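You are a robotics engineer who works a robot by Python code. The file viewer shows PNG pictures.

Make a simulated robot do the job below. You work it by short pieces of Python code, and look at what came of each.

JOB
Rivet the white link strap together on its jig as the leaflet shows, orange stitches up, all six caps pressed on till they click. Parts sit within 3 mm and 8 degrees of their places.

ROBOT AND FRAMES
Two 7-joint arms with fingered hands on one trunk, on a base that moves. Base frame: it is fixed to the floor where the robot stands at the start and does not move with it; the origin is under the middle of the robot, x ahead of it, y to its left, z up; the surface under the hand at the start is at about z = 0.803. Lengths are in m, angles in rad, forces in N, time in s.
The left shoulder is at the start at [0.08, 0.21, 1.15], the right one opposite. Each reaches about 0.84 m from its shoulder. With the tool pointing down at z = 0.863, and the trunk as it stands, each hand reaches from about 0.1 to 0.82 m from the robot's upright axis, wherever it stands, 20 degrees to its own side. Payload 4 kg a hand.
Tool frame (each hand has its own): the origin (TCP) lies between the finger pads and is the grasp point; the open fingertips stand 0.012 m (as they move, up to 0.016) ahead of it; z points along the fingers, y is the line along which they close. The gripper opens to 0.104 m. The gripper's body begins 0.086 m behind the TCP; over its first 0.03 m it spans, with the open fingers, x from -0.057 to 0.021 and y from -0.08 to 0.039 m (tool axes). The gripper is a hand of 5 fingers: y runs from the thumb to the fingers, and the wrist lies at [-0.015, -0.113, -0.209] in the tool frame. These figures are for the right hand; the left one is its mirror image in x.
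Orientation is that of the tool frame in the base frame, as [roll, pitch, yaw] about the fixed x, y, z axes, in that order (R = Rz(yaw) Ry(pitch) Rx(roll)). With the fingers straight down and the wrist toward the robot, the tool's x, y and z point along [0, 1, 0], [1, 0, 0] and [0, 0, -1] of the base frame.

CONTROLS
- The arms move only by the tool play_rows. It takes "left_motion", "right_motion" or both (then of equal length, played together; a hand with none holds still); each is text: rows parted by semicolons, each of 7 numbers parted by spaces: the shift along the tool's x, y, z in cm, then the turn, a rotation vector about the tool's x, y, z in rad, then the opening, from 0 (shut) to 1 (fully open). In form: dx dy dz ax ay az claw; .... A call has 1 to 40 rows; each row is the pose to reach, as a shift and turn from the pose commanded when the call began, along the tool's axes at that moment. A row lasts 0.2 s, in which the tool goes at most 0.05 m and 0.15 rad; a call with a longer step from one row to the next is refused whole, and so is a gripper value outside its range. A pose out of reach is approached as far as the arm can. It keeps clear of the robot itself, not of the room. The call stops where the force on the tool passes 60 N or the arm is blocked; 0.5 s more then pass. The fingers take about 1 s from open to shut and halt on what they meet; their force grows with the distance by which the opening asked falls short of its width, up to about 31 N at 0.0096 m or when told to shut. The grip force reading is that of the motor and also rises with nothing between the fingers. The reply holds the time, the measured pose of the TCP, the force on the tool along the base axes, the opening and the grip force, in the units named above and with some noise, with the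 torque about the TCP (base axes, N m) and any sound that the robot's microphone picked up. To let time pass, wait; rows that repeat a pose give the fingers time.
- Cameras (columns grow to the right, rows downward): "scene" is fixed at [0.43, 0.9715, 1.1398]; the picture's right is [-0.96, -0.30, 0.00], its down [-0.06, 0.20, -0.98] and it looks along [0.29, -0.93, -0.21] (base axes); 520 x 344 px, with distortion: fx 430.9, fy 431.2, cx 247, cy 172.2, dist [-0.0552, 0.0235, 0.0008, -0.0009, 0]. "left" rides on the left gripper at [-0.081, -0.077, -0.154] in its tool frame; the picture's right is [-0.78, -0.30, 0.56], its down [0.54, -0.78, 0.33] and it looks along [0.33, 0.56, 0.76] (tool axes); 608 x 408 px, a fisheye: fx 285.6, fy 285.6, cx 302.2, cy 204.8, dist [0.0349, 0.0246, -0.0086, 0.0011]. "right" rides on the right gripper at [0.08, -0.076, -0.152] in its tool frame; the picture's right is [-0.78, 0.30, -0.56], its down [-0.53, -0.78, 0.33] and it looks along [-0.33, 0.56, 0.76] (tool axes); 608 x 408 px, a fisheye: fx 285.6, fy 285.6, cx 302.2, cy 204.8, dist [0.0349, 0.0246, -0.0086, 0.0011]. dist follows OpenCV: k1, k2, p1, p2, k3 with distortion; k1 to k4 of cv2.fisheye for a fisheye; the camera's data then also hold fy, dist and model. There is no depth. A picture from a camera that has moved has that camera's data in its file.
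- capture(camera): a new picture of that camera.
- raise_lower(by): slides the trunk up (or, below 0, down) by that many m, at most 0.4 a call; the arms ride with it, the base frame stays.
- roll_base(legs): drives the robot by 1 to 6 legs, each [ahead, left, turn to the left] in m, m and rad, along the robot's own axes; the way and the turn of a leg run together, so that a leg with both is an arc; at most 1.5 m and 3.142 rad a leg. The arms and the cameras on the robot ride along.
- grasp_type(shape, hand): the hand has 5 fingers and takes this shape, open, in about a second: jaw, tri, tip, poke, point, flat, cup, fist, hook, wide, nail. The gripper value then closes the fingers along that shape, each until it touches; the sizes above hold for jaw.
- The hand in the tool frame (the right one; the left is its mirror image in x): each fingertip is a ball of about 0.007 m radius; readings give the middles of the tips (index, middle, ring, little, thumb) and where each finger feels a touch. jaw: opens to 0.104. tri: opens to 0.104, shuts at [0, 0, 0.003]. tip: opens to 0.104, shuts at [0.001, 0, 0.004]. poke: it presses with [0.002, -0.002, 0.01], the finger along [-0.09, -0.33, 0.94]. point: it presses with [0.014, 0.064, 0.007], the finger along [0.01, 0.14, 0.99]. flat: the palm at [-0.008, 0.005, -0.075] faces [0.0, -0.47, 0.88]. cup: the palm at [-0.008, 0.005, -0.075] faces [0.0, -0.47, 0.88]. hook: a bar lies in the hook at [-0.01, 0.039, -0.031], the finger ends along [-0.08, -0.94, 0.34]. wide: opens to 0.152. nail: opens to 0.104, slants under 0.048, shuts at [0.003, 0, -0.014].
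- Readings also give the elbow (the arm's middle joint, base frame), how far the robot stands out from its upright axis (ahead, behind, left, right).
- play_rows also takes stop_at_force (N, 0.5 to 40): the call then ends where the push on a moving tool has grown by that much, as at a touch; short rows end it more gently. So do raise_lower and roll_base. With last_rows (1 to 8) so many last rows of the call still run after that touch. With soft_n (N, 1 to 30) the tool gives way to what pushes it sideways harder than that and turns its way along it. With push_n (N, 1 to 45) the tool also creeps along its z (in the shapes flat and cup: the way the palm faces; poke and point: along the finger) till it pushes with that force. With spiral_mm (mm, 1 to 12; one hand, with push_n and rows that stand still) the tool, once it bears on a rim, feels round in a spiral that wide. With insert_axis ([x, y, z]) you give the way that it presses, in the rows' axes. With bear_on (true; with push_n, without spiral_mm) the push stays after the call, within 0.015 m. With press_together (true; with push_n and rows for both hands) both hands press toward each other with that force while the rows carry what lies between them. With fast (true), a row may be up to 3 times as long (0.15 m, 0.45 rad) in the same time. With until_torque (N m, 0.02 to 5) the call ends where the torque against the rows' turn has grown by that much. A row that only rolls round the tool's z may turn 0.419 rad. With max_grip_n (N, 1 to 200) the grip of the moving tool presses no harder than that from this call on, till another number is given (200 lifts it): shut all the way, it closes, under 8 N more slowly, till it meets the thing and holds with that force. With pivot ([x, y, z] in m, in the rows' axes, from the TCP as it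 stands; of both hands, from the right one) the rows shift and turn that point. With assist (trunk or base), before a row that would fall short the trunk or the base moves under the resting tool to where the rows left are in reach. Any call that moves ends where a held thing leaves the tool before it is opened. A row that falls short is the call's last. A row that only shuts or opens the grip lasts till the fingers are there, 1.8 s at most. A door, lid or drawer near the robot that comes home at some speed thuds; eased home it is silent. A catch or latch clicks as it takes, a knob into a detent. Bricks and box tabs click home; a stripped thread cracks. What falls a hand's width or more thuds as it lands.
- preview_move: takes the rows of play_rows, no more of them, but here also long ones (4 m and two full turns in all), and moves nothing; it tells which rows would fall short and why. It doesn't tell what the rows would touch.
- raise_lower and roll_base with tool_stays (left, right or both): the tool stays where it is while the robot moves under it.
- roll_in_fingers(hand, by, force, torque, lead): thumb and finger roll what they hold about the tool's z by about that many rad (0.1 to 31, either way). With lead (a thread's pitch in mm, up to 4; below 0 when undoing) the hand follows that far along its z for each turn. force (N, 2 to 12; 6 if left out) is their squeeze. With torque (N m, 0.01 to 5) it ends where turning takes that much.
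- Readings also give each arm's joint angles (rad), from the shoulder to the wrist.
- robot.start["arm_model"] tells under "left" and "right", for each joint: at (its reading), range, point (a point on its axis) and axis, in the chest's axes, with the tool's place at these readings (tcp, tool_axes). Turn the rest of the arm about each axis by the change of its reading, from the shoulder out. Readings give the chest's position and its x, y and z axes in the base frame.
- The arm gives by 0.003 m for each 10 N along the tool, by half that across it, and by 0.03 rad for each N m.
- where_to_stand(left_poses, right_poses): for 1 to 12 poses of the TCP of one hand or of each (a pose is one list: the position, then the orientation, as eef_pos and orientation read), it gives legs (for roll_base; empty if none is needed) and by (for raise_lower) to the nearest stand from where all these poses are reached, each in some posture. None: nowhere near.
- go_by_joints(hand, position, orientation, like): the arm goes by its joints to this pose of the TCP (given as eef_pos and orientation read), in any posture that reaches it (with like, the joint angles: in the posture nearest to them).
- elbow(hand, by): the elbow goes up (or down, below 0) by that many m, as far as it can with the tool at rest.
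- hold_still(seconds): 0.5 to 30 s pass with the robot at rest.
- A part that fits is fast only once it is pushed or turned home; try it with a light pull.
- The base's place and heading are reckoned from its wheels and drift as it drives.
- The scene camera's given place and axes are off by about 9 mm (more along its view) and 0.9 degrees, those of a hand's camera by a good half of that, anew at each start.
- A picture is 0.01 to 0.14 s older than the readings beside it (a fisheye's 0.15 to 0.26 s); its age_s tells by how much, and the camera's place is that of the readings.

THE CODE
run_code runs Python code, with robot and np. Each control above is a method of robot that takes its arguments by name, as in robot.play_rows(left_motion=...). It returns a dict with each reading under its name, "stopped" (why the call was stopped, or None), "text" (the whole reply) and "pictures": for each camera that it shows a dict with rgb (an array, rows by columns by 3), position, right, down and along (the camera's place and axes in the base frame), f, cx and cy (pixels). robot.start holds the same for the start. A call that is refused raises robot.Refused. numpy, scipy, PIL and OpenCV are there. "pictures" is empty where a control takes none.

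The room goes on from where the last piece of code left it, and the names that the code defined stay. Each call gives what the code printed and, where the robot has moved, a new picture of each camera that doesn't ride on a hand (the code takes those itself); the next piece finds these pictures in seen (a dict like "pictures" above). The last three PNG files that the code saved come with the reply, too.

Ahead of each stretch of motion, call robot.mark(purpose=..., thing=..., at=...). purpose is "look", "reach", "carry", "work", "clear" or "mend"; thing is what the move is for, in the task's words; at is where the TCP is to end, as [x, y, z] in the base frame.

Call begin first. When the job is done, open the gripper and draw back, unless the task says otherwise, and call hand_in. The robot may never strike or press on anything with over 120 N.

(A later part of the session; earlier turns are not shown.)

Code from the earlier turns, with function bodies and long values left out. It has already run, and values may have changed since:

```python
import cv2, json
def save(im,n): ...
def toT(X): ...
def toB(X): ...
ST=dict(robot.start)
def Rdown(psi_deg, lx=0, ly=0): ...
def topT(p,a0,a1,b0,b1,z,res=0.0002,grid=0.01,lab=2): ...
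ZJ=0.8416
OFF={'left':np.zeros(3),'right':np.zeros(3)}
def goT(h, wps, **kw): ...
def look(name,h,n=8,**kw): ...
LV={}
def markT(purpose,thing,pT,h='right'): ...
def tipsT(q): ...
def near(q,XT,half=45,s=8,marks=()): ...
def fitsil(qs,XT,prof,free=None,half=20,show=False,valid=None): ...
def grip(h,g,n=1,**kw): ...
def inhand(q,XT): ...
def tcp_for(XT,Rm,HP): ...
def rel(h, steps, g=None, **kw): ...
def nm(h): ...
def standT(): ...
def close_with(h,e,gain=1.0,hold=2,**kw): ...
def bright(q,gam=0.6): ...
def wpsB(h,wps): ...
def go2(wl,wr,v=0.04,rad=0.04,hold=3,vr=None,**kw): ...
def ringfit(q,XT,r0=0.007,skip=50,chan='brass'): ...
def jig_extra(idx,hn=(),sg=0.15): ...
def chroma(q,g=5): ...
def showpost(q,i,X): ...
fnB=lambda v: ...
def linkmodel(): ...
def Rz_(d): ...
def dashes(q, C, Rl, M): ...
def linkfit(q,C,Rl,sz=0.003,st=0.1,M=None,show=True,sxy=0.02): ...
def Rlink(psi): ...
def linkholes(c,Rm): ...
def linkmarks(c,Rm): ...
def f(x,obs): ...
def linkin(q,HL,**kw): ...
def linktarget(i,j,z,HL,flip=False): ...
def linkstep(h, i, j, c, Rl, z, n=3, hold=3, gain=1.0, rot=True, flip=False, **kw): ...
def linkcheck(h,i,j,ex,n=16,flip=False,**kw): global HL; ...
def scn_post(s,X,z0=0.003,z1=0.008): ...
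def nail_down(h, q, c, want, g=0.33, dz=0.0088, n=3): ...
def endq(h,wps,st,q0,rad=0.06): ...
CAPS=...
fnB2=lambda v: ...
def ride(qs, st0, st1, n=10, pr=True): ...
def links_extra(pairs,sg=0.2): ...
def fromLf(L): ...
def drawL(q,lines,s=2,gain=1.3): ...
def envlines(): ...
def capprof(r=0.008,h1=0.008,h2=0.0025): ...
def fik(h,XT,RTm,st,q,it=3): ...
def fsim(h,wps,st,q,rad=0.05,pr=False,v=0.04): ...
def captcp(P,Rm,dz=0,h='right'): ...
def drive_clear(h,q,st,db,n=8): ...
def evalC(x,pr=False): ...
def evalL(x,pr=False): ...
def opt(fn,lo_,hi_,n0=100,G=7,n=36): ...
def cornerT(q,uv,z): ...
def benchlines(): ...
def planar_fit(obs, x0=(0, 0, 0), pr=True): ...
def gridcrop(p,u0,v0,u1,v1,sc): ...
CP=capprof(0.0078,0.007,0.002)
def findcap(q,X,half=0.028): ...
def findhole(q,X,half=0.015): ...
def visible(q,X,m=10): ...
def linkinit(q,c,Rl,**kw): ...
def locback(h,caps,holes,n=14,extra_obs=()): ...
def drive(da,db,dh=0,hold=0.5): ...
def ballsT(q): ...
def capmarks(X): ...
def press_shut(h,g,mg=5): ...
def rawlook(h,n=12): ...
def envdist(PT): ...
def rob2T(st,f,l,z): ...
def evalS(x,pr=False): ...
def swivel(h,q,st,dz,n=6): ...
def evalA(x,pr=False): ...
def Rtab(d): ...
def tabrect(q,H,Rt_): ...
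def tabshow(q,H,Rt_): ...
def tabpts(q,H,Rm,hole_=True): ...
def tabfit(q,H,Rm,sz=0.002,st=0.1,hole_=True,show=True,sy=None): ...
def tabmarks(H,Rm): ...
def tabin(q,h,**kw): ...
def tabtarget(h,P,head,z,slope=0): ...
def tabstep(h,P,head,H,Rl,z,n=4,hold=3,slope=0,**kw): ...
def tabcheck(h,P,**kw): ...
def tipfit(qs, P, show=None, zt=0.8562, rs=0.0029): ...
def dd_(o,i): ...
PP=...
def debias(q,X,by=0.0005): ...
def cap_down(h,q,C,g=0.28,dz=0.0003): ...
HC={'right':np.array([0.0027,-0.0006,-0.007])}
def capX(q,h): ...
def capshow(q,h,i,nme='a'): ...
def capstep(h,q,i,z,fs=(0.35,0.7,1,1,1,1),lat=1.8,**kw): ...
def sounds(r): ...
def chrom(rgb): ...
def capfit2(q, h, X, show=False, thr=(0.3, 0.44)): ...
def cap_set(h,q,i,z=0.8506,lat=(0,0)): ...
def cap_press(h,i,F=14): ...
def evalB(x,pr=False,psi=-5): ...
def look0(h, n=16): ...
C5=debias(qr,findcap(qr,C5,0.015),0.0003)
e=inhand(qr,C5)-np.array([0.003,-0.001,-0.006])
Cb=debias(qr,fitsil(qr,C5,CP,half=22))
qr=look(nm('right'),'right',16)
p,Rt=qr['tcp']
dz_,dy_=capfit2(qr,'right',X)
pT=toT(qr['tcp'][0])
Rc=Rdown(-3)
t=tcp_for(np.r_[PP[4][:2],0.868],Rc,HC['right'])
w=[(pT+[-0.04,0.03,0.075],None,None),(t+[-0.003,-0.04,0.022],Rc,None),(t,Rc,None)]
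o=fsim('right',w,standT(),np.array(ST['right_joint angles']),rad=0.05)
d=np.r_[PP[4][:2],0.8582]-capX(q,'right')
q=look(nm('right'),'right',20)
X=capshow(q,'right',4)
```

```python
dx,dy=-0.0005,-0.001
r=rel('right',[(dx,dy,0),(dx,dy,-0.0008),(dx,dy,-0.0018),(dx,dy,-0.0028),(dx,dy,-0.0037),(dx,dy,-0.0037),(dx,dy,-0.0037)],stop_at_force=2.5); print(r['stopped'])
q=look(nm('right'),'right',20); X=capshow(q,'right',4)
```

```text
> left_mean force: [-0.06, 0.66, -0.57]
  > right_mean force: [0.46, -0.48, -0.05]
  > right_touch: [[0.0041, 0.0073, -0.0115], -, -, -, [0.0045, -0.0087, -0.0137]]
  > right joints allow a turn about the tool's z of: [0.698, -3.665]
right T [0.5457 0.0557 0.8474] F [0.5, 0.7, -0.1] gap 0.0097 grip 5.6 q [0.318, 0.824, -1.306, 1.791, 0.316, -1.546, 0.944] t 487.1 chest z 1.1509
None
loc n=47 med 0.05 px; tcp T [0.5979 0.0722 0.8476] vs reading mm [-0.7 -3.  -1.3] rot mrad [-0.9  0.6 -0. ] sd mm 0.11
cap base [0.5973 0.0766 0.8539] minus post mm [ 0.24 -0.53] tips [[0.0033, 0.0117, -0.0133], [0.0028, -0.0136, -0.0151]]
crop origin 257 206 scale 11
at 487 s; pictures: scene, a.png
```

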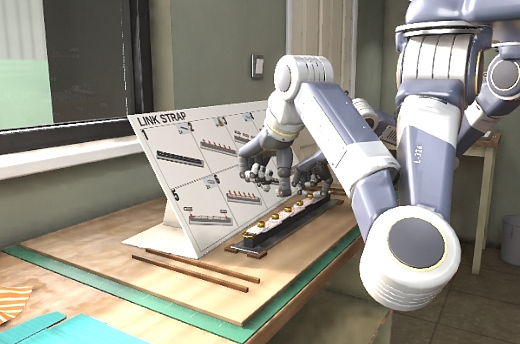

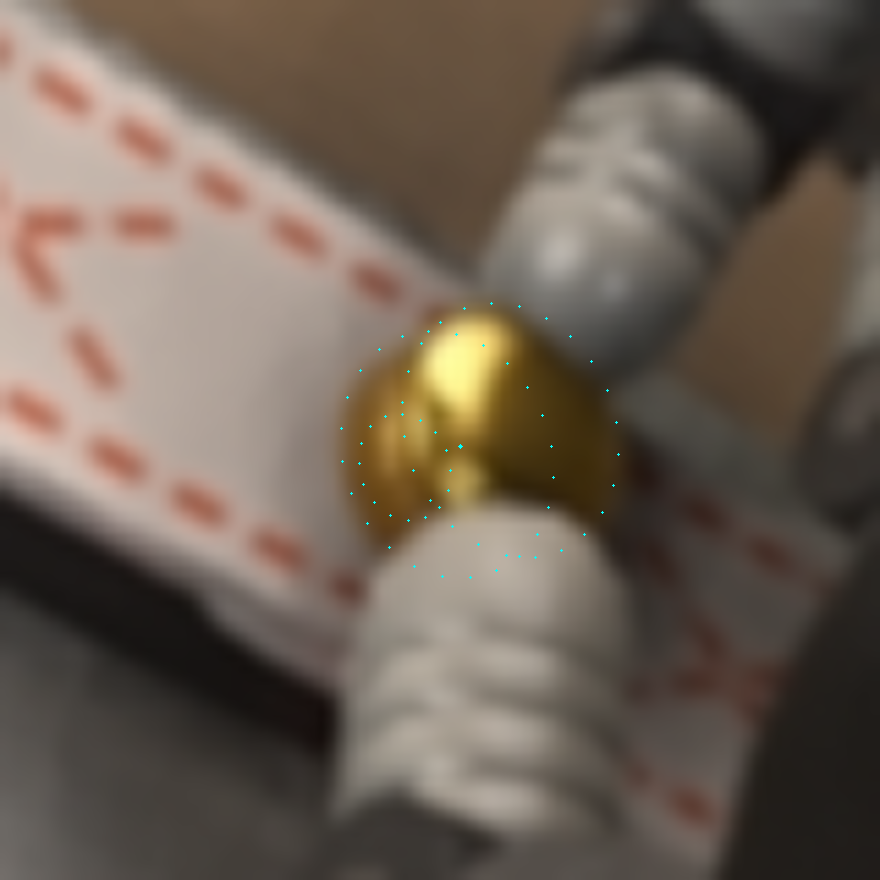

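```python
q=cap_set('right',q,4,z=0.8510,lat=(0,0.0002))
```

```text
> right_touch: [[0.0039, 0.007, -0.0105], -, -, -, [0.0039, -0.0083, -0.0137]]
  > right joints allow a turn about the tool's z of: [2.094, -3.665]
right T [0.5454 0.0548 0.8444] F [1.2, -0.2, 1.0] gap 0.0097 grip 4.5 q [0.319, 0.819, -1.311, 1.791, 0.309, -1.541, 0.944] t 488.3 chest z 1.151
None
SOUND []
  > left_mean force: [0.04, -0.28, -0.2]
  > right_mean force: [0.0, -0.06, -0.11]
  > right joints allow a turn about the tool's z of: [0.698, -3.665]
right T [0.5443 0.0553 0.8569] F [-0.7, 0.4, -0.3] gap 0.0242 grip 0.0 q [0.304, 0.841, -1.281, 1.806, 0.332, -1.578, 0.941] t 490.5 chest z 1.1509
SOUND []
loc n=51 med 0.04 px; tcp T [0.5968 0.0725 0.8583] vs reading mm [-0.5 -2.3 -0.1] rot mrad [ 0.3  0.5 -1. ] sd mm 0.11
shift [0.63 1.1 ] same height: tool [-1.07 -0.67 -0.  ]  same y: tool [-1.68  0.    1.34]
crop origin 247 209 scale 11
at 491 s; pictures: scene, a.png
```

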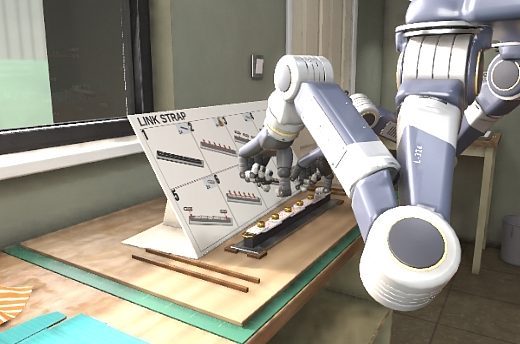

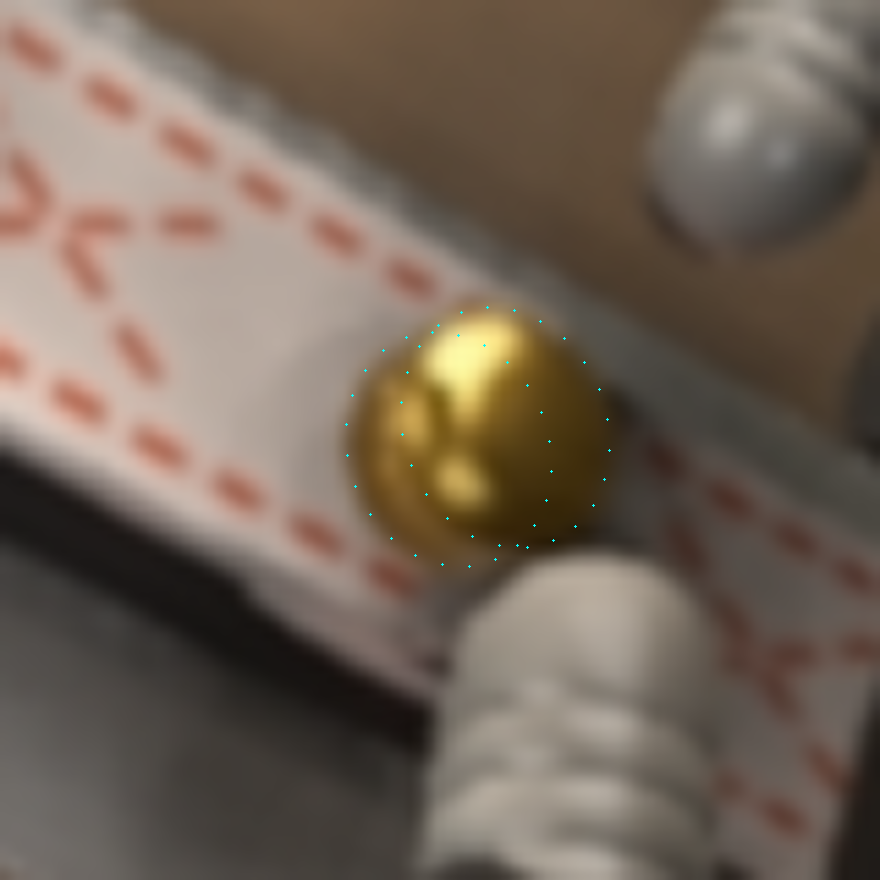

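```python
def cap_press(h,i,F=14,k=0.6):
    r=grip(h,0,n=2,max_grip_n=15)
    q=look(nm(h),h,10); B=ballsT(q); d=(PP[i]-B)*k; z1=0.8690-B[2]; print('balls',B.round(4),'shift',(d[:2]*1000).round(1))
    zs=[z1*0.5,z1]+[z1-0.001*k_ for k_ in range(1,13)]
    r=rel(h,[(d[0],d[1],z) for z in zs],stop_at_force=F); L=sounds(r)
    q=look(nm(h),h,10); print('balls',ballsT(q).round(4)); Xc=np.r_[PP[i][:2],0.8497]
    save(near(q,Xc,half=40,s=11,marks=capmarks(Xc)),'a'); return q,L
PP[4]=np.array([0.5970,0.0768,ZJ])
q,L=cap_press('right',4)
```

```text
> left_mean force: [0.01, -0.03, 0.05]
  > right_mean force: [0.13, -0.09, 0.03]
  > right joints allow a turn about the tool's z of: [0.698, -3.665]
right T [0.5443 0.0552 0.8567] F [0.0, 0.1, -0.4] gap 0.0 grip 15.3 q [0.305, 0.84, -1.281, 1.806, 0.332, -1.578, 0.941] t 492.4 chest z 1.1509
[[0.0056, 0.0037, -0.0145], [0.0027, -0.0074, -0.0147]]
loc n=51 med 0.05 px; tcp T [0.5969 0.0722 0.8579] vs reading mm [-0.4 -2.5 -0.3] rot mrad [0.4 1.6 0.4] sd mm 0.11
balls [0.5954 0.0764 0.8726] shift [1.  0.3]
  > right joints allow a turn about the tool's z of: [0.698, -3.665]
  > heard: snap
  > stopped in row 14 (right hand): the force on the tool changed by as much as was asked; the commanded pose now lies on the row's line, as far along as the tool got
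STOPPED stopped in row 14 (right hand): the force on the tool changed by as much as was asked; the commanded pose now lies on the row's line, as far along as the tool got
right T [0.5468 0.0549 0.8502] F [0.0, 0.0, 2.4] gap 0.0 grip 14.7 q [0.312, 0.82, -1.292, 1.796, 0.307, -1.552, 0.939] t 496.1 chest z 1.1508
SOUND ['heard: snap']
loc n=49 med 0.05 px; tcp T [0.5994 0.0722 0.8513] vs reading mm [-0.3 -2.2 -0.4] rot mrad [ 0.9 -1.1  0.2] sd mm 0.11
balls [0.5977 0.075  0.8659]
crop origin 250 211 scale 11
at 496 s; pictures: scene, a.png
```

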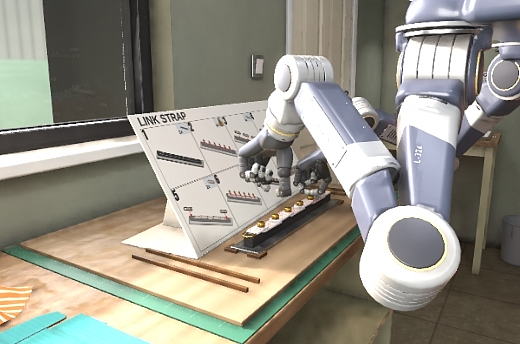

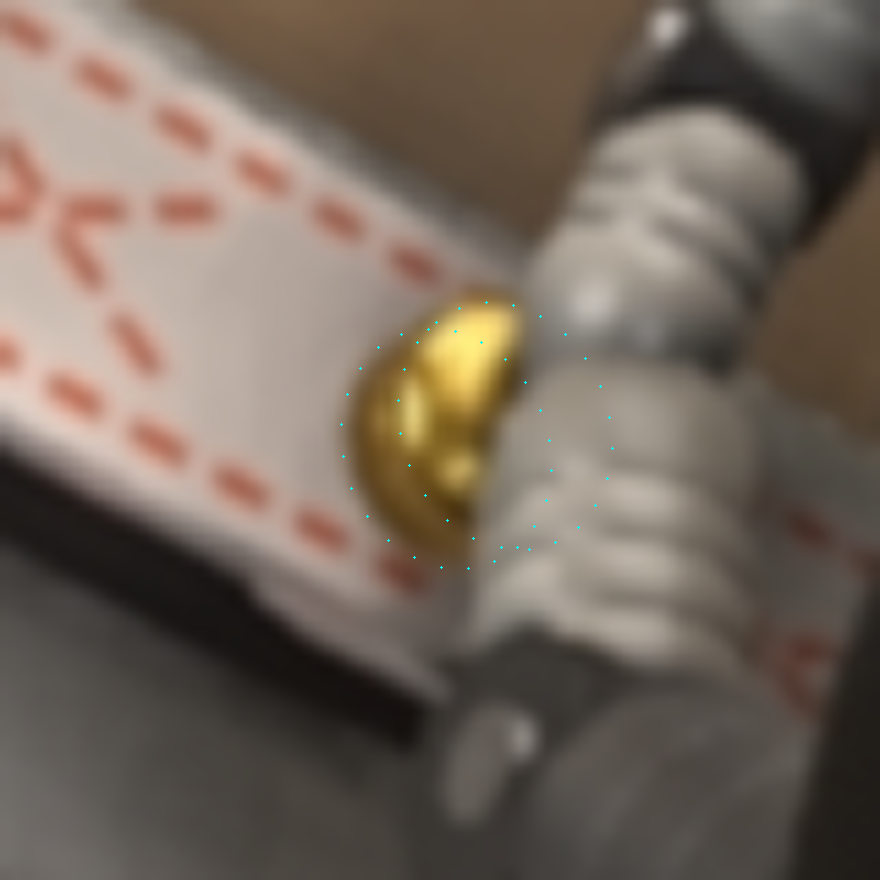

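```python
pT=toT(q['tcp'][0]); C2=CAPS['C2']
Rc=Rdown(-4); t=tcp_for(C2+[0,0,0.020],Rc,np.array([0.003,-0.001,-0.007]))
w=[(pT+[-0.003,-0.01,0.038],None,0.0),([0.625,-0.20,0.885],Rc,0.28),(t+[-0.02,-0.004,0.028],Rc,0.28),(t,Rc,0.28)]
o=fsim('right',w,standT(),np.array(ST['right_joint angles']),rad=0.05,pr=2); print(np.round(o[1:],3)); assert o[1]>0.02
markT('reach','cap',t)
OFF['right']=toB(np.array([0,0.001,-0.0003]))
r=goT('right',w,hold=3,rad=0.05,max_grip_n=5)
qr=look(nm('right'),'right',16); C2=debias(qr,findcap(qr,C2,0.015),0.0004); print(C2,(inhand(qr,C2)*1000).round(1))
save(near(qr,C2,half=50,s=8,marks=capmarks(C2)),'a'); save(cv2.resize(qr['rgb'],None,fx=1.6,fy=1.6),'b')
```

```text
0 [0.598 0.072 0.86 ] e 0.0000 body 0.080 0.076 hand8-panel (table 0.068) [ 0.31  0.83 -1.28  1.81  0.32 -1.57  0.93] elb [ 0.34 -0.17  0.95]
2 [0.6   0.033 0.889] e 0.0000 body 0.090 0.092 hand8-panel (table 0.097) [ 0.41  0.88 -1.22  1.86  0.42 -1.6   0.84] elb [ 0.33 -0.2   0.96]
4 [ 0.608 -0.042  0.888] e 0.0000 body 0.103 0.089 hand8-panel (table 0.096) [ 0.63  0.87 -1.21  1.85  0.51 -1.51  0.64] elb [ 0.29 -0.23  0.95]
6 [ 0.616 -0.117  0.886] e 0.0000 body 0.113 0.086 hand8-panel (table 0.094) [ 0.8   0.88 -1.17  1.77  0.62 -1.43  0.44] elb [ 0.26 -0.25  0.96]
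8 [ 0.631 -0.187  0.883] e 0.0000 body 0.120 0.076 hand8-panel (table 0.091) [ 0.88  0.93 -1.12  1.62  0.73 -1.33  0.24] elb [ 0.25 -0.26  0.97]
10 [ 0.682 -0.23   0.865] e 0.0000 body 0.119 0.044 hand8-panel (table 0.073) [ 0.77  1.01 -1.07  1.31  0.81 -1.19  0.11] elb [ 0.28 -0.26  0.98]
12 [ 0.726 -0.241  0.833] e 0.0000 body 0.113 0.038 hand5-panel (table 0.041) [ 0.63  1.05 -1.05  1.03  0.84 -1.04  0.02] elb [ 0.32 -0.25  0.99]
13 [ 0.731 -0.24   0.827] e 0.0000 body 0.112 0.038 hand5-panel (table 0.035) [ 0.61  1.04 -1.05  1.    0.84 -1.02  0.02] elb [ 0.32 -0.25  0.99]
[0.038 0.    0.08  0.396]
  > left_mean force: [-0.06, -0.07, -0.19]
  > right_mean force: [-0.24, -0.1, -0.38]
  > right joints allow a turn about the tool's z of: [1.745, -0.873]
right T [ 0.6773 -0.2584  0.8243] F [0.5, 0.5, 0.0] gap 0.0295 grip 0.0 q [0.614, 1.04, -1.035, 1.016, 0.827, -1.035, 0.01] t 499.6 chest z 1.1506
loc n=7 med 0.22 px; tcp T [ 0.7305 -0.2402  0.8262] vs reading mm [-0.3 -1.5  0.4] rot mrad [-0.2  0.4 -1.8] sd mm 0.46
[ 0.72882316 -0.23762908  0.8138    ] [ 2.5 -1.8 12.3]
crop origin 235 204 scale 8
at 500 s; pictures: scene, a.png, b.png
```

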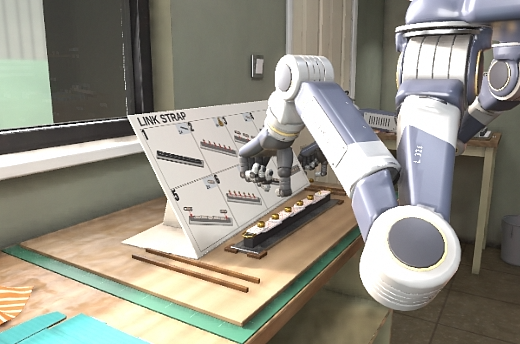

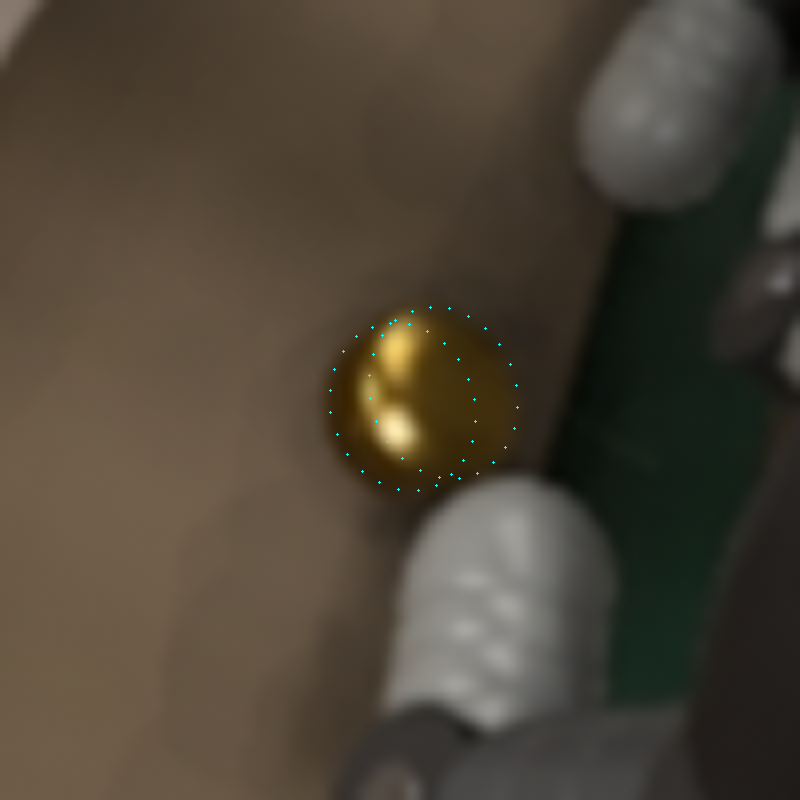

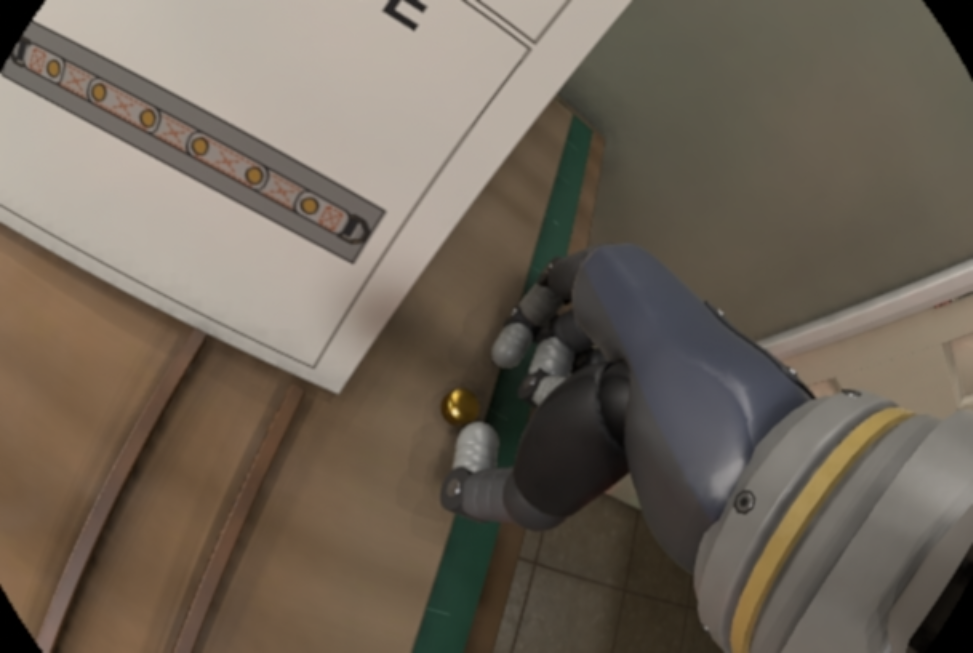

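```python
p,Rt=qr['tcp']; e=inhand(qr,C2)-np.array([0.003,-0.001,-0.006]); e[0]*=0.5; e[1]*=0.7; d=toT(Rt@e); print((d*1000).round(1))
r=rel('right',[(d[0]*min(1,f*1.8),d[1]*min(1,f*1.8),d[2]*f,0.28) for f in (0.3,0.6,0.85,1,1,1)])
qr=look(nm('right'),'right',16); Cb=debias(qr,fitsil(qr,C2,CP,half=22)); print(Cb,'in hand',(inhand(qr,Cb)*1000).round(1),tipsT(qr).round(4))
save(near(qr,Cb,half=40,s=10,marks=capmarks(Cb)),'a')
```

```text
[ -0.7  -0.3 -18.3]
  > left_mean force: [-0.19, -0.52, 0.1]
  > right_mean force: [0.25, -0.23, 0.1]
  > right joints allow a turn about the tool's z of: [1.745, -0.873]
right T [ 0.6783 -0.2595  0.8062] F [0.2, 0.0, 0.5] gap 0.0295 grip 0.1 q [0.607, 1.014, -1.037, 0.986, 0.819, -0.995, -0.007] t 501.0 chest z 1.1506
loc n=6 med 0.22 px; tcp T [ 0.7309 -0.241   0.8082] vs reading mm [-0.9 -1.2  0.5] rot mrad [-1.6  0.4 -3.1] sd mm 0.49
[ 0.72918358 -0.23801972  0.8138    ] in hand [ 2.8 -1.9 -5.6] [[ 0.7535 -0.2401  0.8222]
 [ 0.7088 -0.2375  0.8228]]
crop origin 258 209 scale 10
at 501 s; pictures: scene, a.png
```

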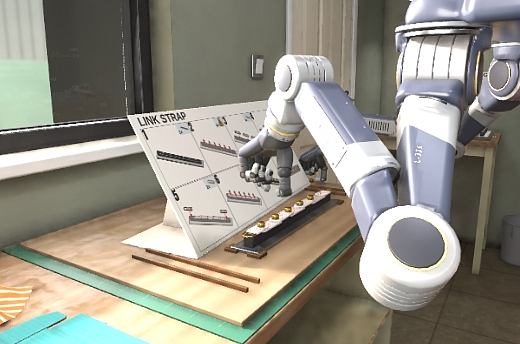

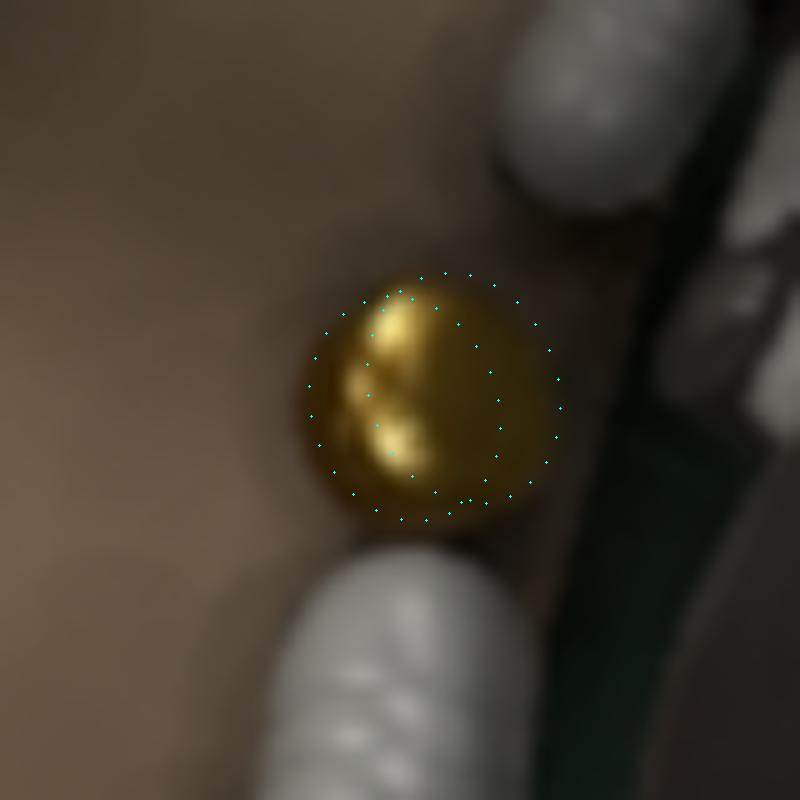

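```python
r=rel('right',[(-0.0007,0.0004,-0.0012)])
r=grip('right',0.28,n=2,push_n=2.5)
r=grip('right',0,n=4,push_n=2.5,max_grip_n=5)
qr=look(nm('right'),'right',16); p,Rt=qr['tcp']; X=toT(p+Rt@np.array([0.003,-0.001,-0.007])); dz_,dy_=capfit2(qr,'right',X)
save(near(qr,X,half=40,s=10,marks=capmarks(X)),'b')
```

```text
> right_touch: [[0.006, 0.0186, -0.0069], -, -, -, -]
  > right joints allow a turn about the tool's z of: [1.745, -0.873]
right T [ 0.679  -0.2602  0.8044] F [0.2, 0.0, 0.9] gap 0.0296 grip 0.0 q [0.607, 1.011, -1.037, 0.988, 0.817, -0.991, -0.007] t 501.5 chest z 1.1507
  > left_mean force: [-0.21, -0.02, -0.39]
  > right_mean force: [0.54, -0.45, 1.69]
  > right_touch: [[0.0058, 0.0181, -0.0074], -, -, -, -]
  > right joints allow a turn about the tool's z of: [1.745, -0.873]
right T [ 0.6788 -0.26    0.804 ] F [0.8, -1.6, 2.9] gap 0.0299 grip 0.1 q [0.607, 1.009, -1.037, 0.988, 0.817, -0.99, -0.007] t 502.1 chest z 1.1507
[[0.0022, 0.0225, -0.0142], [0.0019, -0.0223, -0.0145]]
  > left_mean force: [-0.17, 0.2, -0.19]
  > right_mean force: [0.77, -0.03, 2.27]
  > right_touch: [[0.0048, 0.01, -0.0118], -, -, -, [0.0039, -0.0083, -0.0161]]
  > right joints allow a turn about the tool's z of: [1.745, -0.873]
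right T [ 0.6771 -0.2608  0.8049] F [-0.8, 0.5, 1.7] gap 0.0129 grip 2.9 q [0.609, 1.009, -1.037, 0.988, 0.817, -0.993, -0.007] t 503.6 chest z 1.1506
[[0.0037, 0.0126, -0.0138], [0.0022, -0.0139, -0.0162]]
loc n=6 med 0.17 px; tcp T [ 0.7292 -0.2405  0.8061] vs reading mm [-1.4  0.6 -0.3] rot mrad [-2.9  0.4 -0.6] sd mm 0.46
shift [-0.01 -0.39] same height: tool [ 0.16  0.36 -0.  ]  same y: tool [ 0.5   0.   -0.68]
crop origin 259 207 scale 10
at 504 s; pictures: scene, b.png
```

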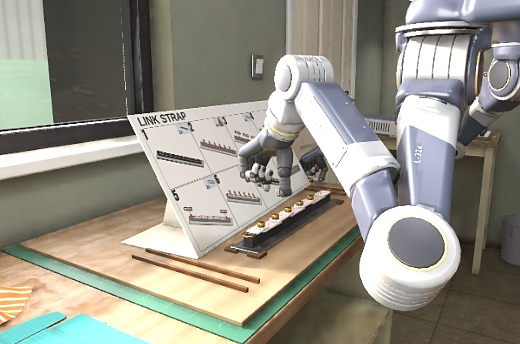

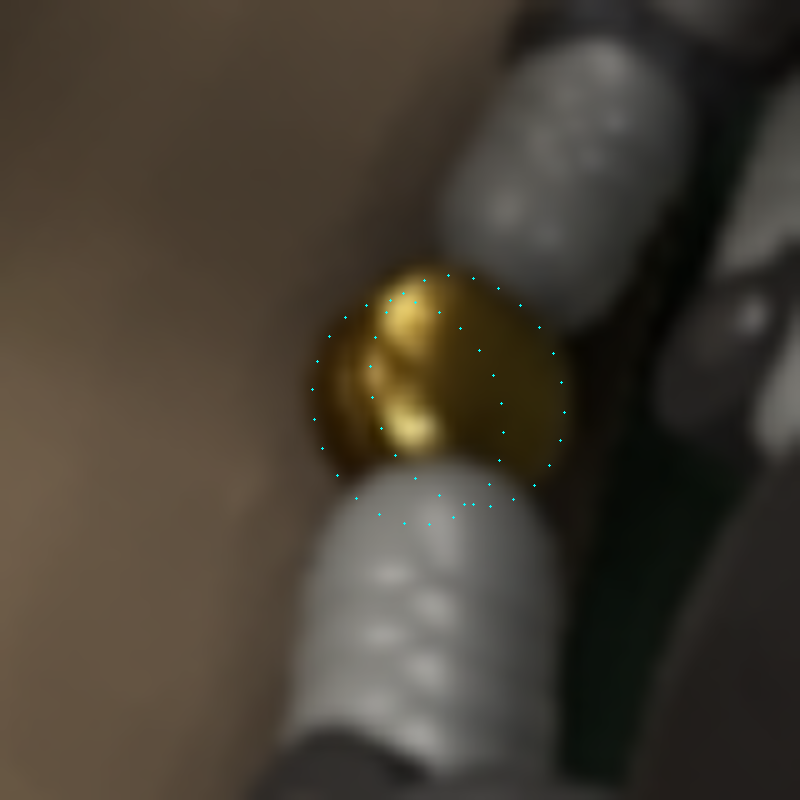

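```python
HC['right']=np.array([0.0033,-0.0008,-0.0072]); pT=toT(qr['tcp'][0])
Rc=Rdown(-3); t=tcp_for(np.r_[PP[5][:2],0.868],Rc,HC['right'])
markT('carry','cap',t)
r=rel('right',[(0,0,0.002),(0,0,0.006),(0,0,0.012),(-0.001,0,0.019)])
assert ST['right_finger_gap']>0.009 and ST['right_gripper_force']>2
OFF['right']=toB(np.array([0.0,-0.001,-0.0003]))
w=[(pT+[-0.025,0.0,0.05],None,None),([0.625,-0.19,0.885],None,None),(t+[-0.003,-0.04,0.022],Rc,None),(t,Rc,None)]
o=fsim('right',w,standT(),np.array(ST['right_joint angles']),rad=0.05); print(np.round(o[1:],3)); assert o[1]>0.02
r=goT('right',w,hold=3,rad=0.05)
q=look(nm('right'),'right',20); X=capshow(q,'right',5); capfit2(q,'right',X)
```

```text
> right_touch: [[0.0041, 0.0067, -0.0141], -, -, -, [0.0041, -0.0082, -0.0147]]
  > right joints allow a turn about the tool's z of: [1.745, -0.873]
right T [ 0.6734 -0.2607  0.8243] F [0.1, 0.4, 0.1] gap 0.0115 grip 3.1 q [0.618, 1.03, -1.025, 1.025, 0.819, -1.038, 0.005] t 504.8 chest z 1.1506
[0.038 0.    0.09  0.462]
  > left_mean force: [-0.04, 0.0, 0.33]
  > right_mean force: [0.05, -0.02, -0.26]
  > right_touch: [[0.0042, 0.0063, -0.0138], -, -, -, [0.0026, -0.0082, -0.0136]]
  > right joints allow a turn about the tool's z of: [0.698, -3.665]
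right T [ 0.5454 -0.0054  0.8605] F [-0.6, -0.6, -0.6] gap 0.0102 grip 3.1 q [0.496, 0.785, -1.253, 1.859, 0.358, -1.543, 0.759] t 507.9 chest z 1.1507
loc n=40 med 0.05 px; tcp T [0.5979 0.0123 0.8625] vs reading mm [-0.6 -1.8  0.5] rot mrad [-1.1  2.5 -1.5] sd mm 0.14
cap base [0.5973 0.0157 0.8697] minus post mm [ 2.14 -1.34] tips [[0.0028, 0.012, -0.0127], [0.0025, -0.0129, -0.0151]]
crop origin 259 207 scale 11
shift [-0.71  1.02] same height: tool [ 0.36 -1.39  0.01]  same y: tool [-0.95  0.    2.61]
at 508 s; pictures: scene, a.png
```

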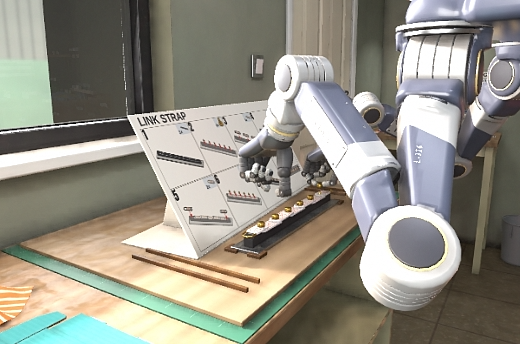

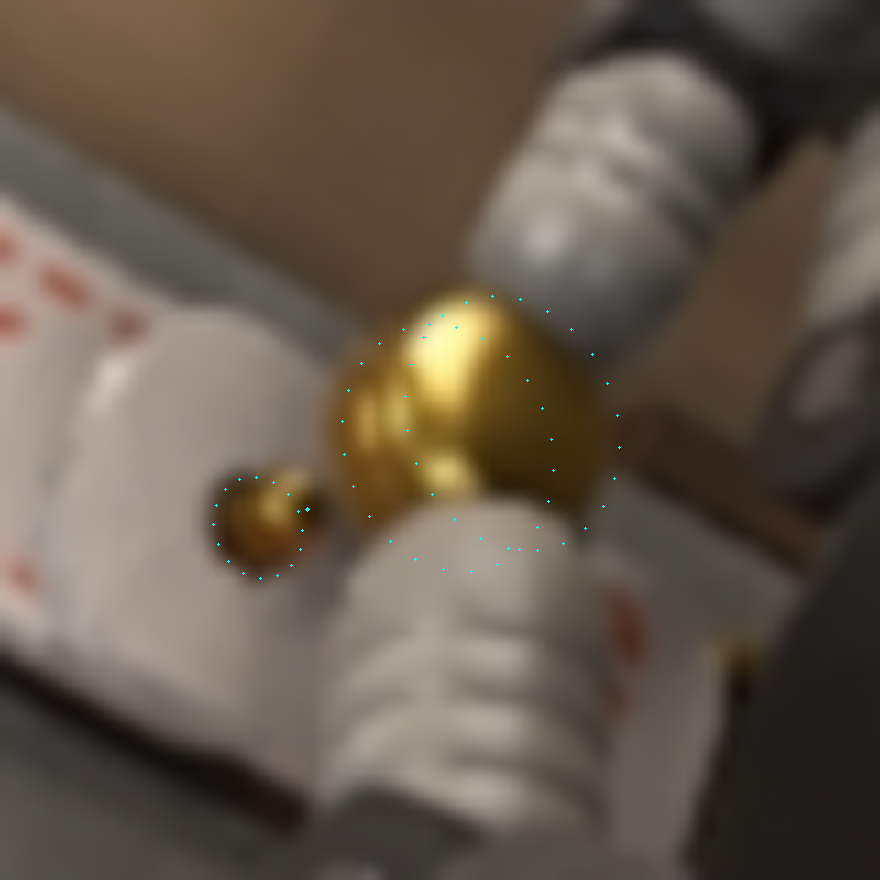

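```python
HC['right']=np.array([0.0040,-0.0007,-0.0066]); PP[5]=np.array([0.5955,0.0171,ZJ])
d=np.r_[PP[5][:2],0.8582]-capX(q,'right'); d[0]*=0.85; d[1]-=0.0008; print(d)
r=rel('right',[(d[0]*min(1,f*1.8),d[1]*min(1,f*1.8),d[2]*f) for f in (0.35,0.7,1,1,1,1)])
q=look(nm('right'),'right',20); X=capshow(q,'right',5)
```

```text
[-1.67857240e-03 -4.95933115e-05 -1.08831485e-02]
  > left_mean force: [-0.16, -0.12, -0.03]
  > right_mean force: [0.17, 0.05, -0.07]
  > right_touch: [[0.0047, 0.0078, -0.0126], -, -, -, [0.003, -0.0078, -0.0137]]
  > right joints allow a turn about the tool's z of: [0.873, -3.665]
right T [ 0.5436 -0.0041  0.8499] F [0.1, 0.2, 0.7] gap 0.0102 grip 3.2 q [0.513, 0.768, -1.29, 1.854, 0.339, -1.515, 0.768] t 509.2 chest z 1.1506
loc n=37 med 0.05 px; tcp T [0.5964 0.0139 0.8511] vs reading mm [-0.2 -1.6 -0.3] rot mrad [-0.9  2.6 -1.6] sd mm 0.16
cap base [0.596  0.0179 0.8577] minus post mm [0.48 0.81] tips [[0.0028, 0.012, -0.0127], [0.0025, -0.0129, -0.0151]]
crop origin 258 206 scale 11
at 509 s; pictures: scene, a.png
```

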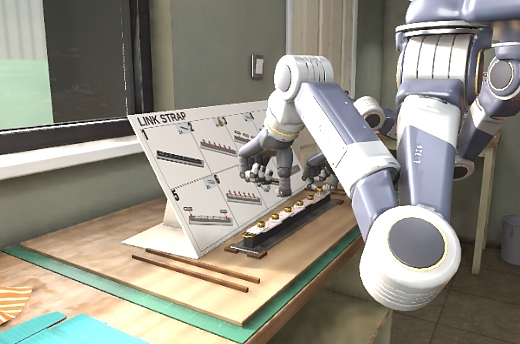

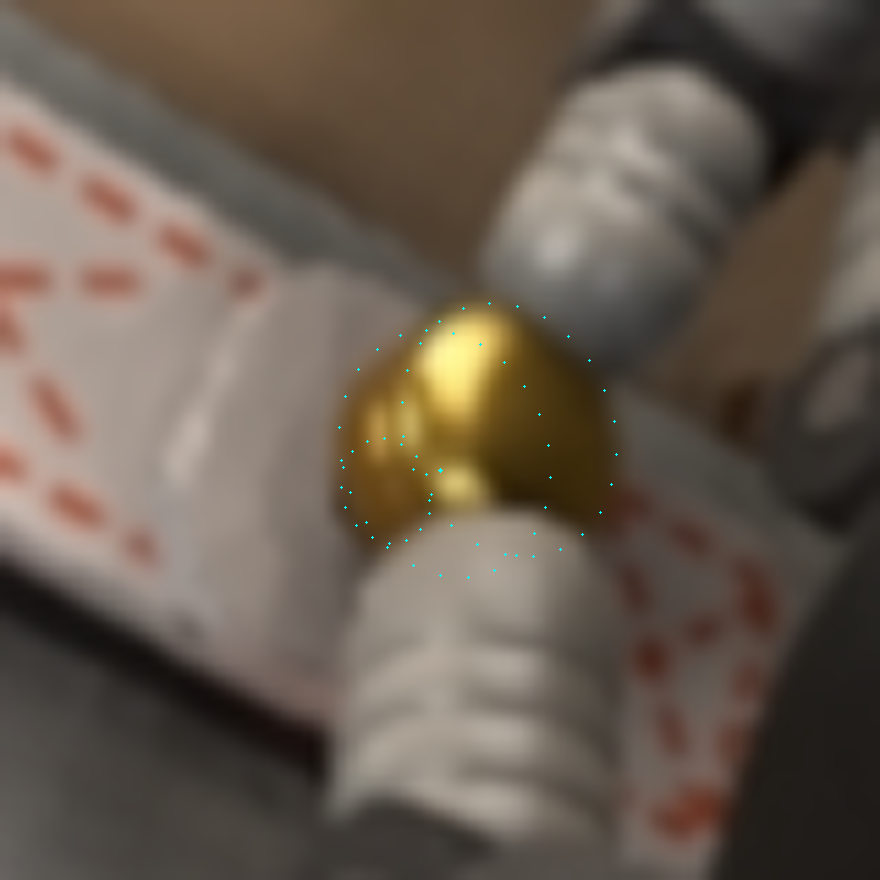

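```python
dx,dy=-0.0004,-0.0005
r=rel('right',[(dx,dy,0),(dx,dy,-0.0009),(dx,dy,-0.0019),(dx,dy,-0.0029),(dx,dy,-0.0039),(dx,dy,-0.0039),(dx,dy,-0.0039)],stop_at_force=2.5); print(r['stopped'])
q=look(nm('right'),'right',20); X=capshow(q,'right',5)
```

```text
> left_mean force: [-0.2, -0.19, -0.25]
  > right_mean force: [0.19, 0.19, -0.03]
  > right_touch: [[0.0042, 0.0072, -0.0135], -, -, -, [0.0019, -0.0086, -0.0136]]
  > right joints allow a turn about the tool's z of: [0.873, -3.665]
right T [ 0.5436 -0.0042  0.8453] F [0.1, -0.8, -0.3] gap 0.0102 grip 2.7 q [0.52, 0.756, -1.3, 1.848, 0.328, -1.503, 0.766] t 510.8 chest z 1.1506
None
loc n=36 med 0.05 px; tcp T [0.5962 0.014  0.8462] vs reading mm [-0.5 -1.3 -0.6] rot mrad [ 0.7  2.3 -1.3] sd mm 0.17
cap base [0.5957 0.0181 0.8528] minus post mm [0.23 0.97] tips [[0.0028, 0.012, -0.0127], [0.0025, -0.0129, -0.0151]]
crop origin 258 206 scale 11
at 511 s; pictures: scene, a.png
```

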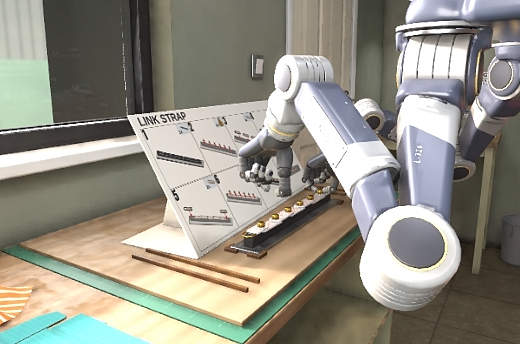

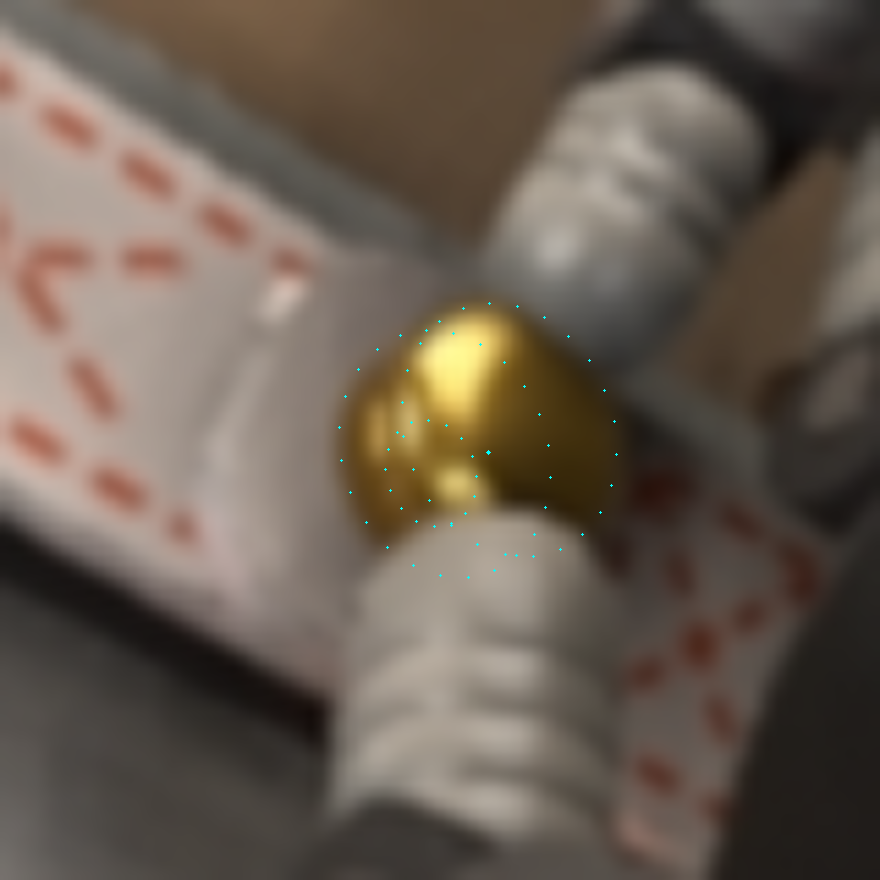

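```python
q=cap_set('right',q,5,z=0.8510,lat=(-0.0001,-0.0005))
```

```text
> right_touch: [[0.0047, 0.0064, -0.013], -, -, -, [0.0031, -0.0073, -0.0138]]
  > right joints allow a turn about the tool's z of: [0.873, -3.665]
right T [ 0.5434 -0.0049  0.8436] F [0.3, 0.5, 0.1] gap 0.0102 grip 3.2 q [0.527, 0.752, -1.304, 1.848, 0.325, -1.497, 0.763] t 512.0 chest z 1.1506
None
SOUND []
  > left_mean force: [-0.12, -0.37, -0.39]
  > right_mean force: [0.18, 0.09, 0.08]
  > right joints allow a turn about the tool's z of: [2.094, -3.665]
right T [ 0.5443 -0.0033  0.8568] F [-0.1, -0.3, 0.0] gap 0.0234 grip 0.0 q [0.503, 0.778, -1.269, 1.861, 0.351, -1.534, 0.764] t 514.2 chest z 1.1506
SOUND []
loc n=38 med 0.05 px; tcp T [0.5969 0.0134 0.8578] vs reading mm [-0.5 -2.8 -0.5] rot mrad [ 0.7  2.3 -1.6] sd mm 0.16
shift [0.33 0.51] same height: tool [-0.54 -0.28  0.  ]  same y: tool [-0.81  0.    0.58]
crop origin 248 211 scale 11
at 514 s; pictures: scene, a.png
```

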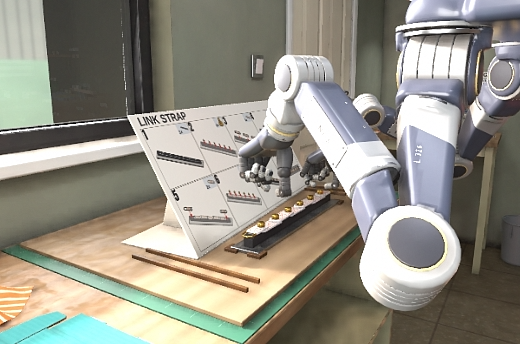

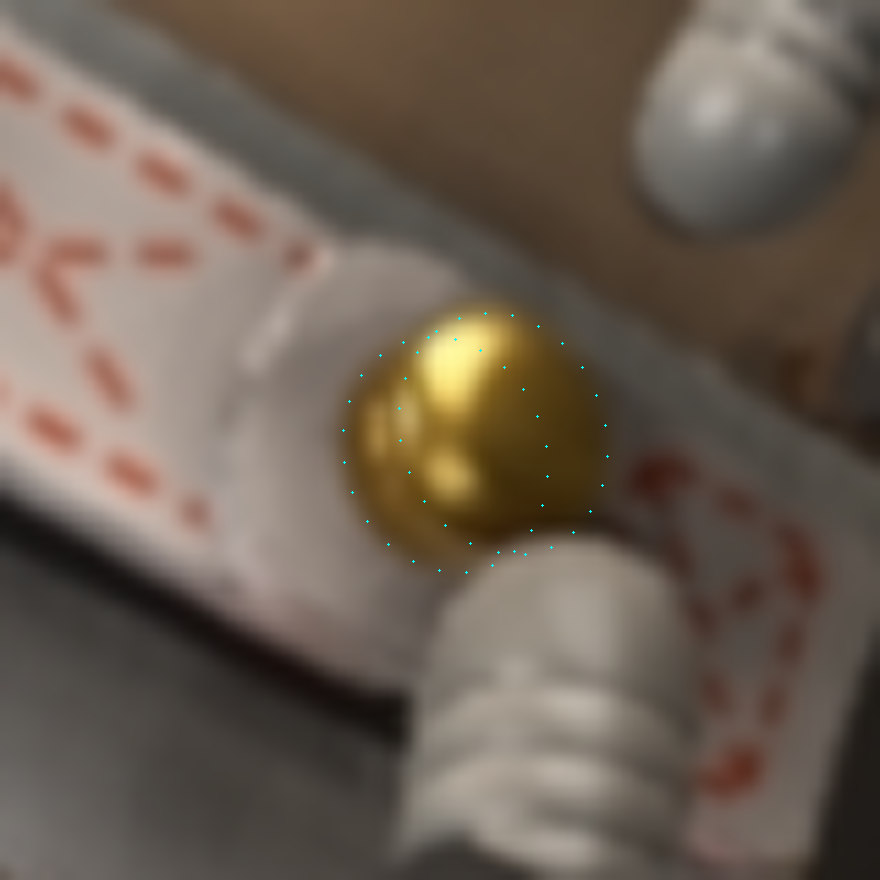

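```python
q,L=cap_press('right',5)
```

```text
> left_mean force: [0.04, -0.14, 0.0]
  > right_mean force: [-0.12, 0.01, 0.08]
  > right joints allow a turn about the tool's z of: [2.094, -3.665]
right T [ 0.5442 -0.0032  0.8567] F [0.0, -0.6, -0.1] gap 0.0001 grip 13.3 q [0.503, 0.778, -1.271, 1.861, 0.351, -1.534, 0.764] t 515.9 chest z 1.1506
[[0.0038, 0.0047, -0.0131], [0.0022, -0.0073, -0.0146]]
loc n=39 med 0.05 px; tcp T [0.5967 0.0135 0.8576] vs reading mm [-0.5 -2.8 -0.6] rot mrad [ 0.9  2.4 -1.5] sd mm 0.16
balls [0.5957 0.0166 0.8715] shift [-0.1  0.3]
  > right joints allow a turn about the tool's z of: [0.873, -3.665]
  > heard: snap
  > stopped in row 14 (right hand): the force on the tool changed by as much as was asked; the commanded pose now lies on the row's line, as far along as the tool got
STOPPED stopped in row 14 (right hand): the force on the tool changed by as much as was asked; the commanded pose now lies on the row's line, as far along as the tool got
right T [ 0.5444 -0.0049  0.8495] F [0.6, -0.2, 1.9] gap 0.0001 grip 14.7 q [0.52, 0.756, -1.283, 1.859, 0.328, -1.506, 0.757] t 519.4 chest z 1.1505
SOUND ['heard: snap']
loc n=38 med 0.05 px; tcp T [0.5975 0.0129 0.8522] vs reading mm [ 0.1 -1.7  1.2] rot mrad [-1.2 -0.9  0.1] sd mm 0.16
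balls [0.5959 0.0164 0.8671]
crop origin 250 211 scale 11
at 519 s; pictures: scene, a.png
```

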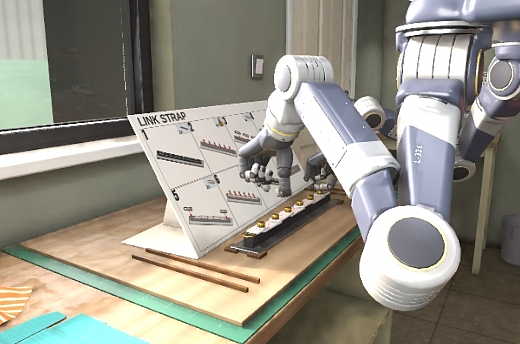

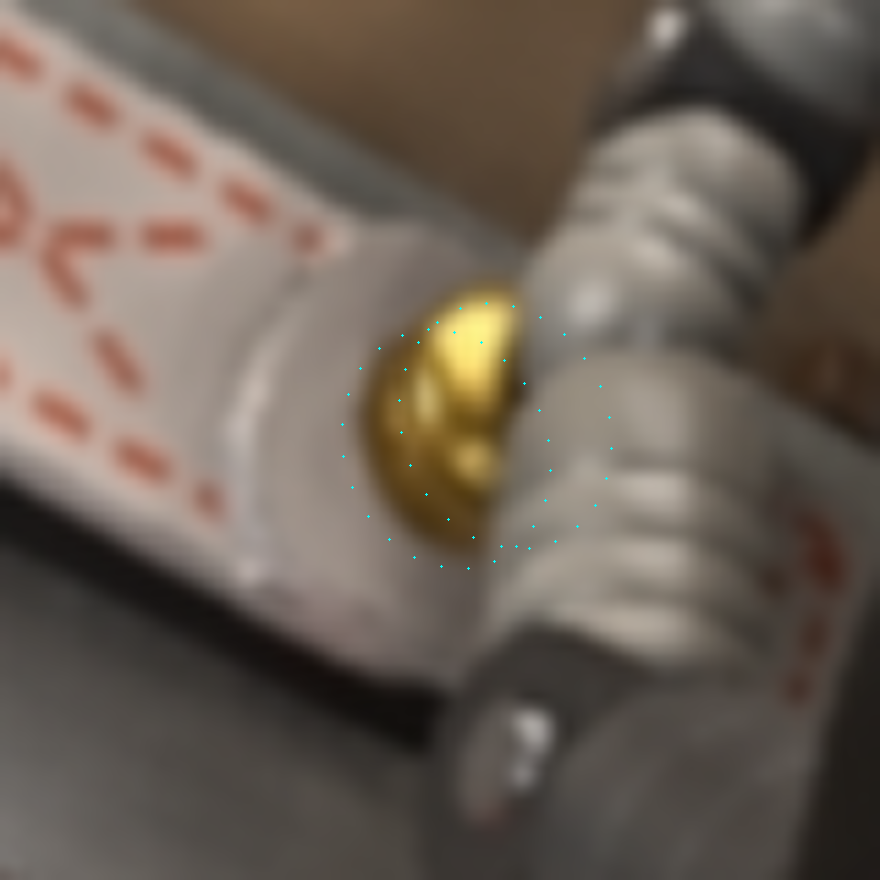

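```python
pT=toT(q['tcp'][0]); park=np.array([0.49,-0.02,0.92])
w=[(pT+[-0.003,0,0.04],None,0.1),(park,Rdown(0),1.0)]
o=fsim('right',w,standT(),np.array(ST['right_joint angles']),rad=0.04); print(np.round(o[1:],3))
markT('clear','cap',park)
r=goT('right',w,hold=3)
qr=look(nm('right'),'right',24); ql=look(nm('left'),'left',24); LV['fin_r']=qr; LV['fin_l']=ql
save(cv2.resize(qr['rgb'],None,fx=1.8,fy=1.8,interpolation=cv2.INTER_CUBIC),'a'); save(cv2.resize(ql['rgb'],None,fx=1.8,fy=1.8,interpolation=cv2.INTER_CUBIC),'b')
save(np.vstack([topT(q_,0.565,0.635,-0.06,0.39,0.8497,res=0.0003,grid=0.01,lab=5) for q_ in (qr,ql)]),'c')
```

```text
[0.082 0.    0.089 0.2  ]
  > left_mean force: [-0.3, 0.25, 0.13]
  > right_mean force: [-0.21, 0.02, -0.01]
  > right joints allow a turn about the tool's z of: [0.349, -4.014]
right T [ 0.4363 -0.0373  0.9179] F [0.2, 0.0, 0.1] gap 0.0981 grip 0.1 q [0.764, 0.738, -1.26, 2.304, 0.483, -1.819, 0.672] t 521.4 chest z 1.1504
loc n=46 med 0.04 px; tcp T [ 0.4897 -0.0199  0.9186] vs reading mm [ 0.3 -1.9 -0.8] rot mrad [1.  2.5 1.1] sd mm 0.38
loc n=50 med 0.06 px; tcp T [0.5446 0.3789 0.933 ] vs reading mm [-0.3 -5.  -2. ] rot mrad [-0.6 -0.3  1.3] sd mm 0.28
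at 521 s; pictures: scene, a.png, b.png, c.png
```

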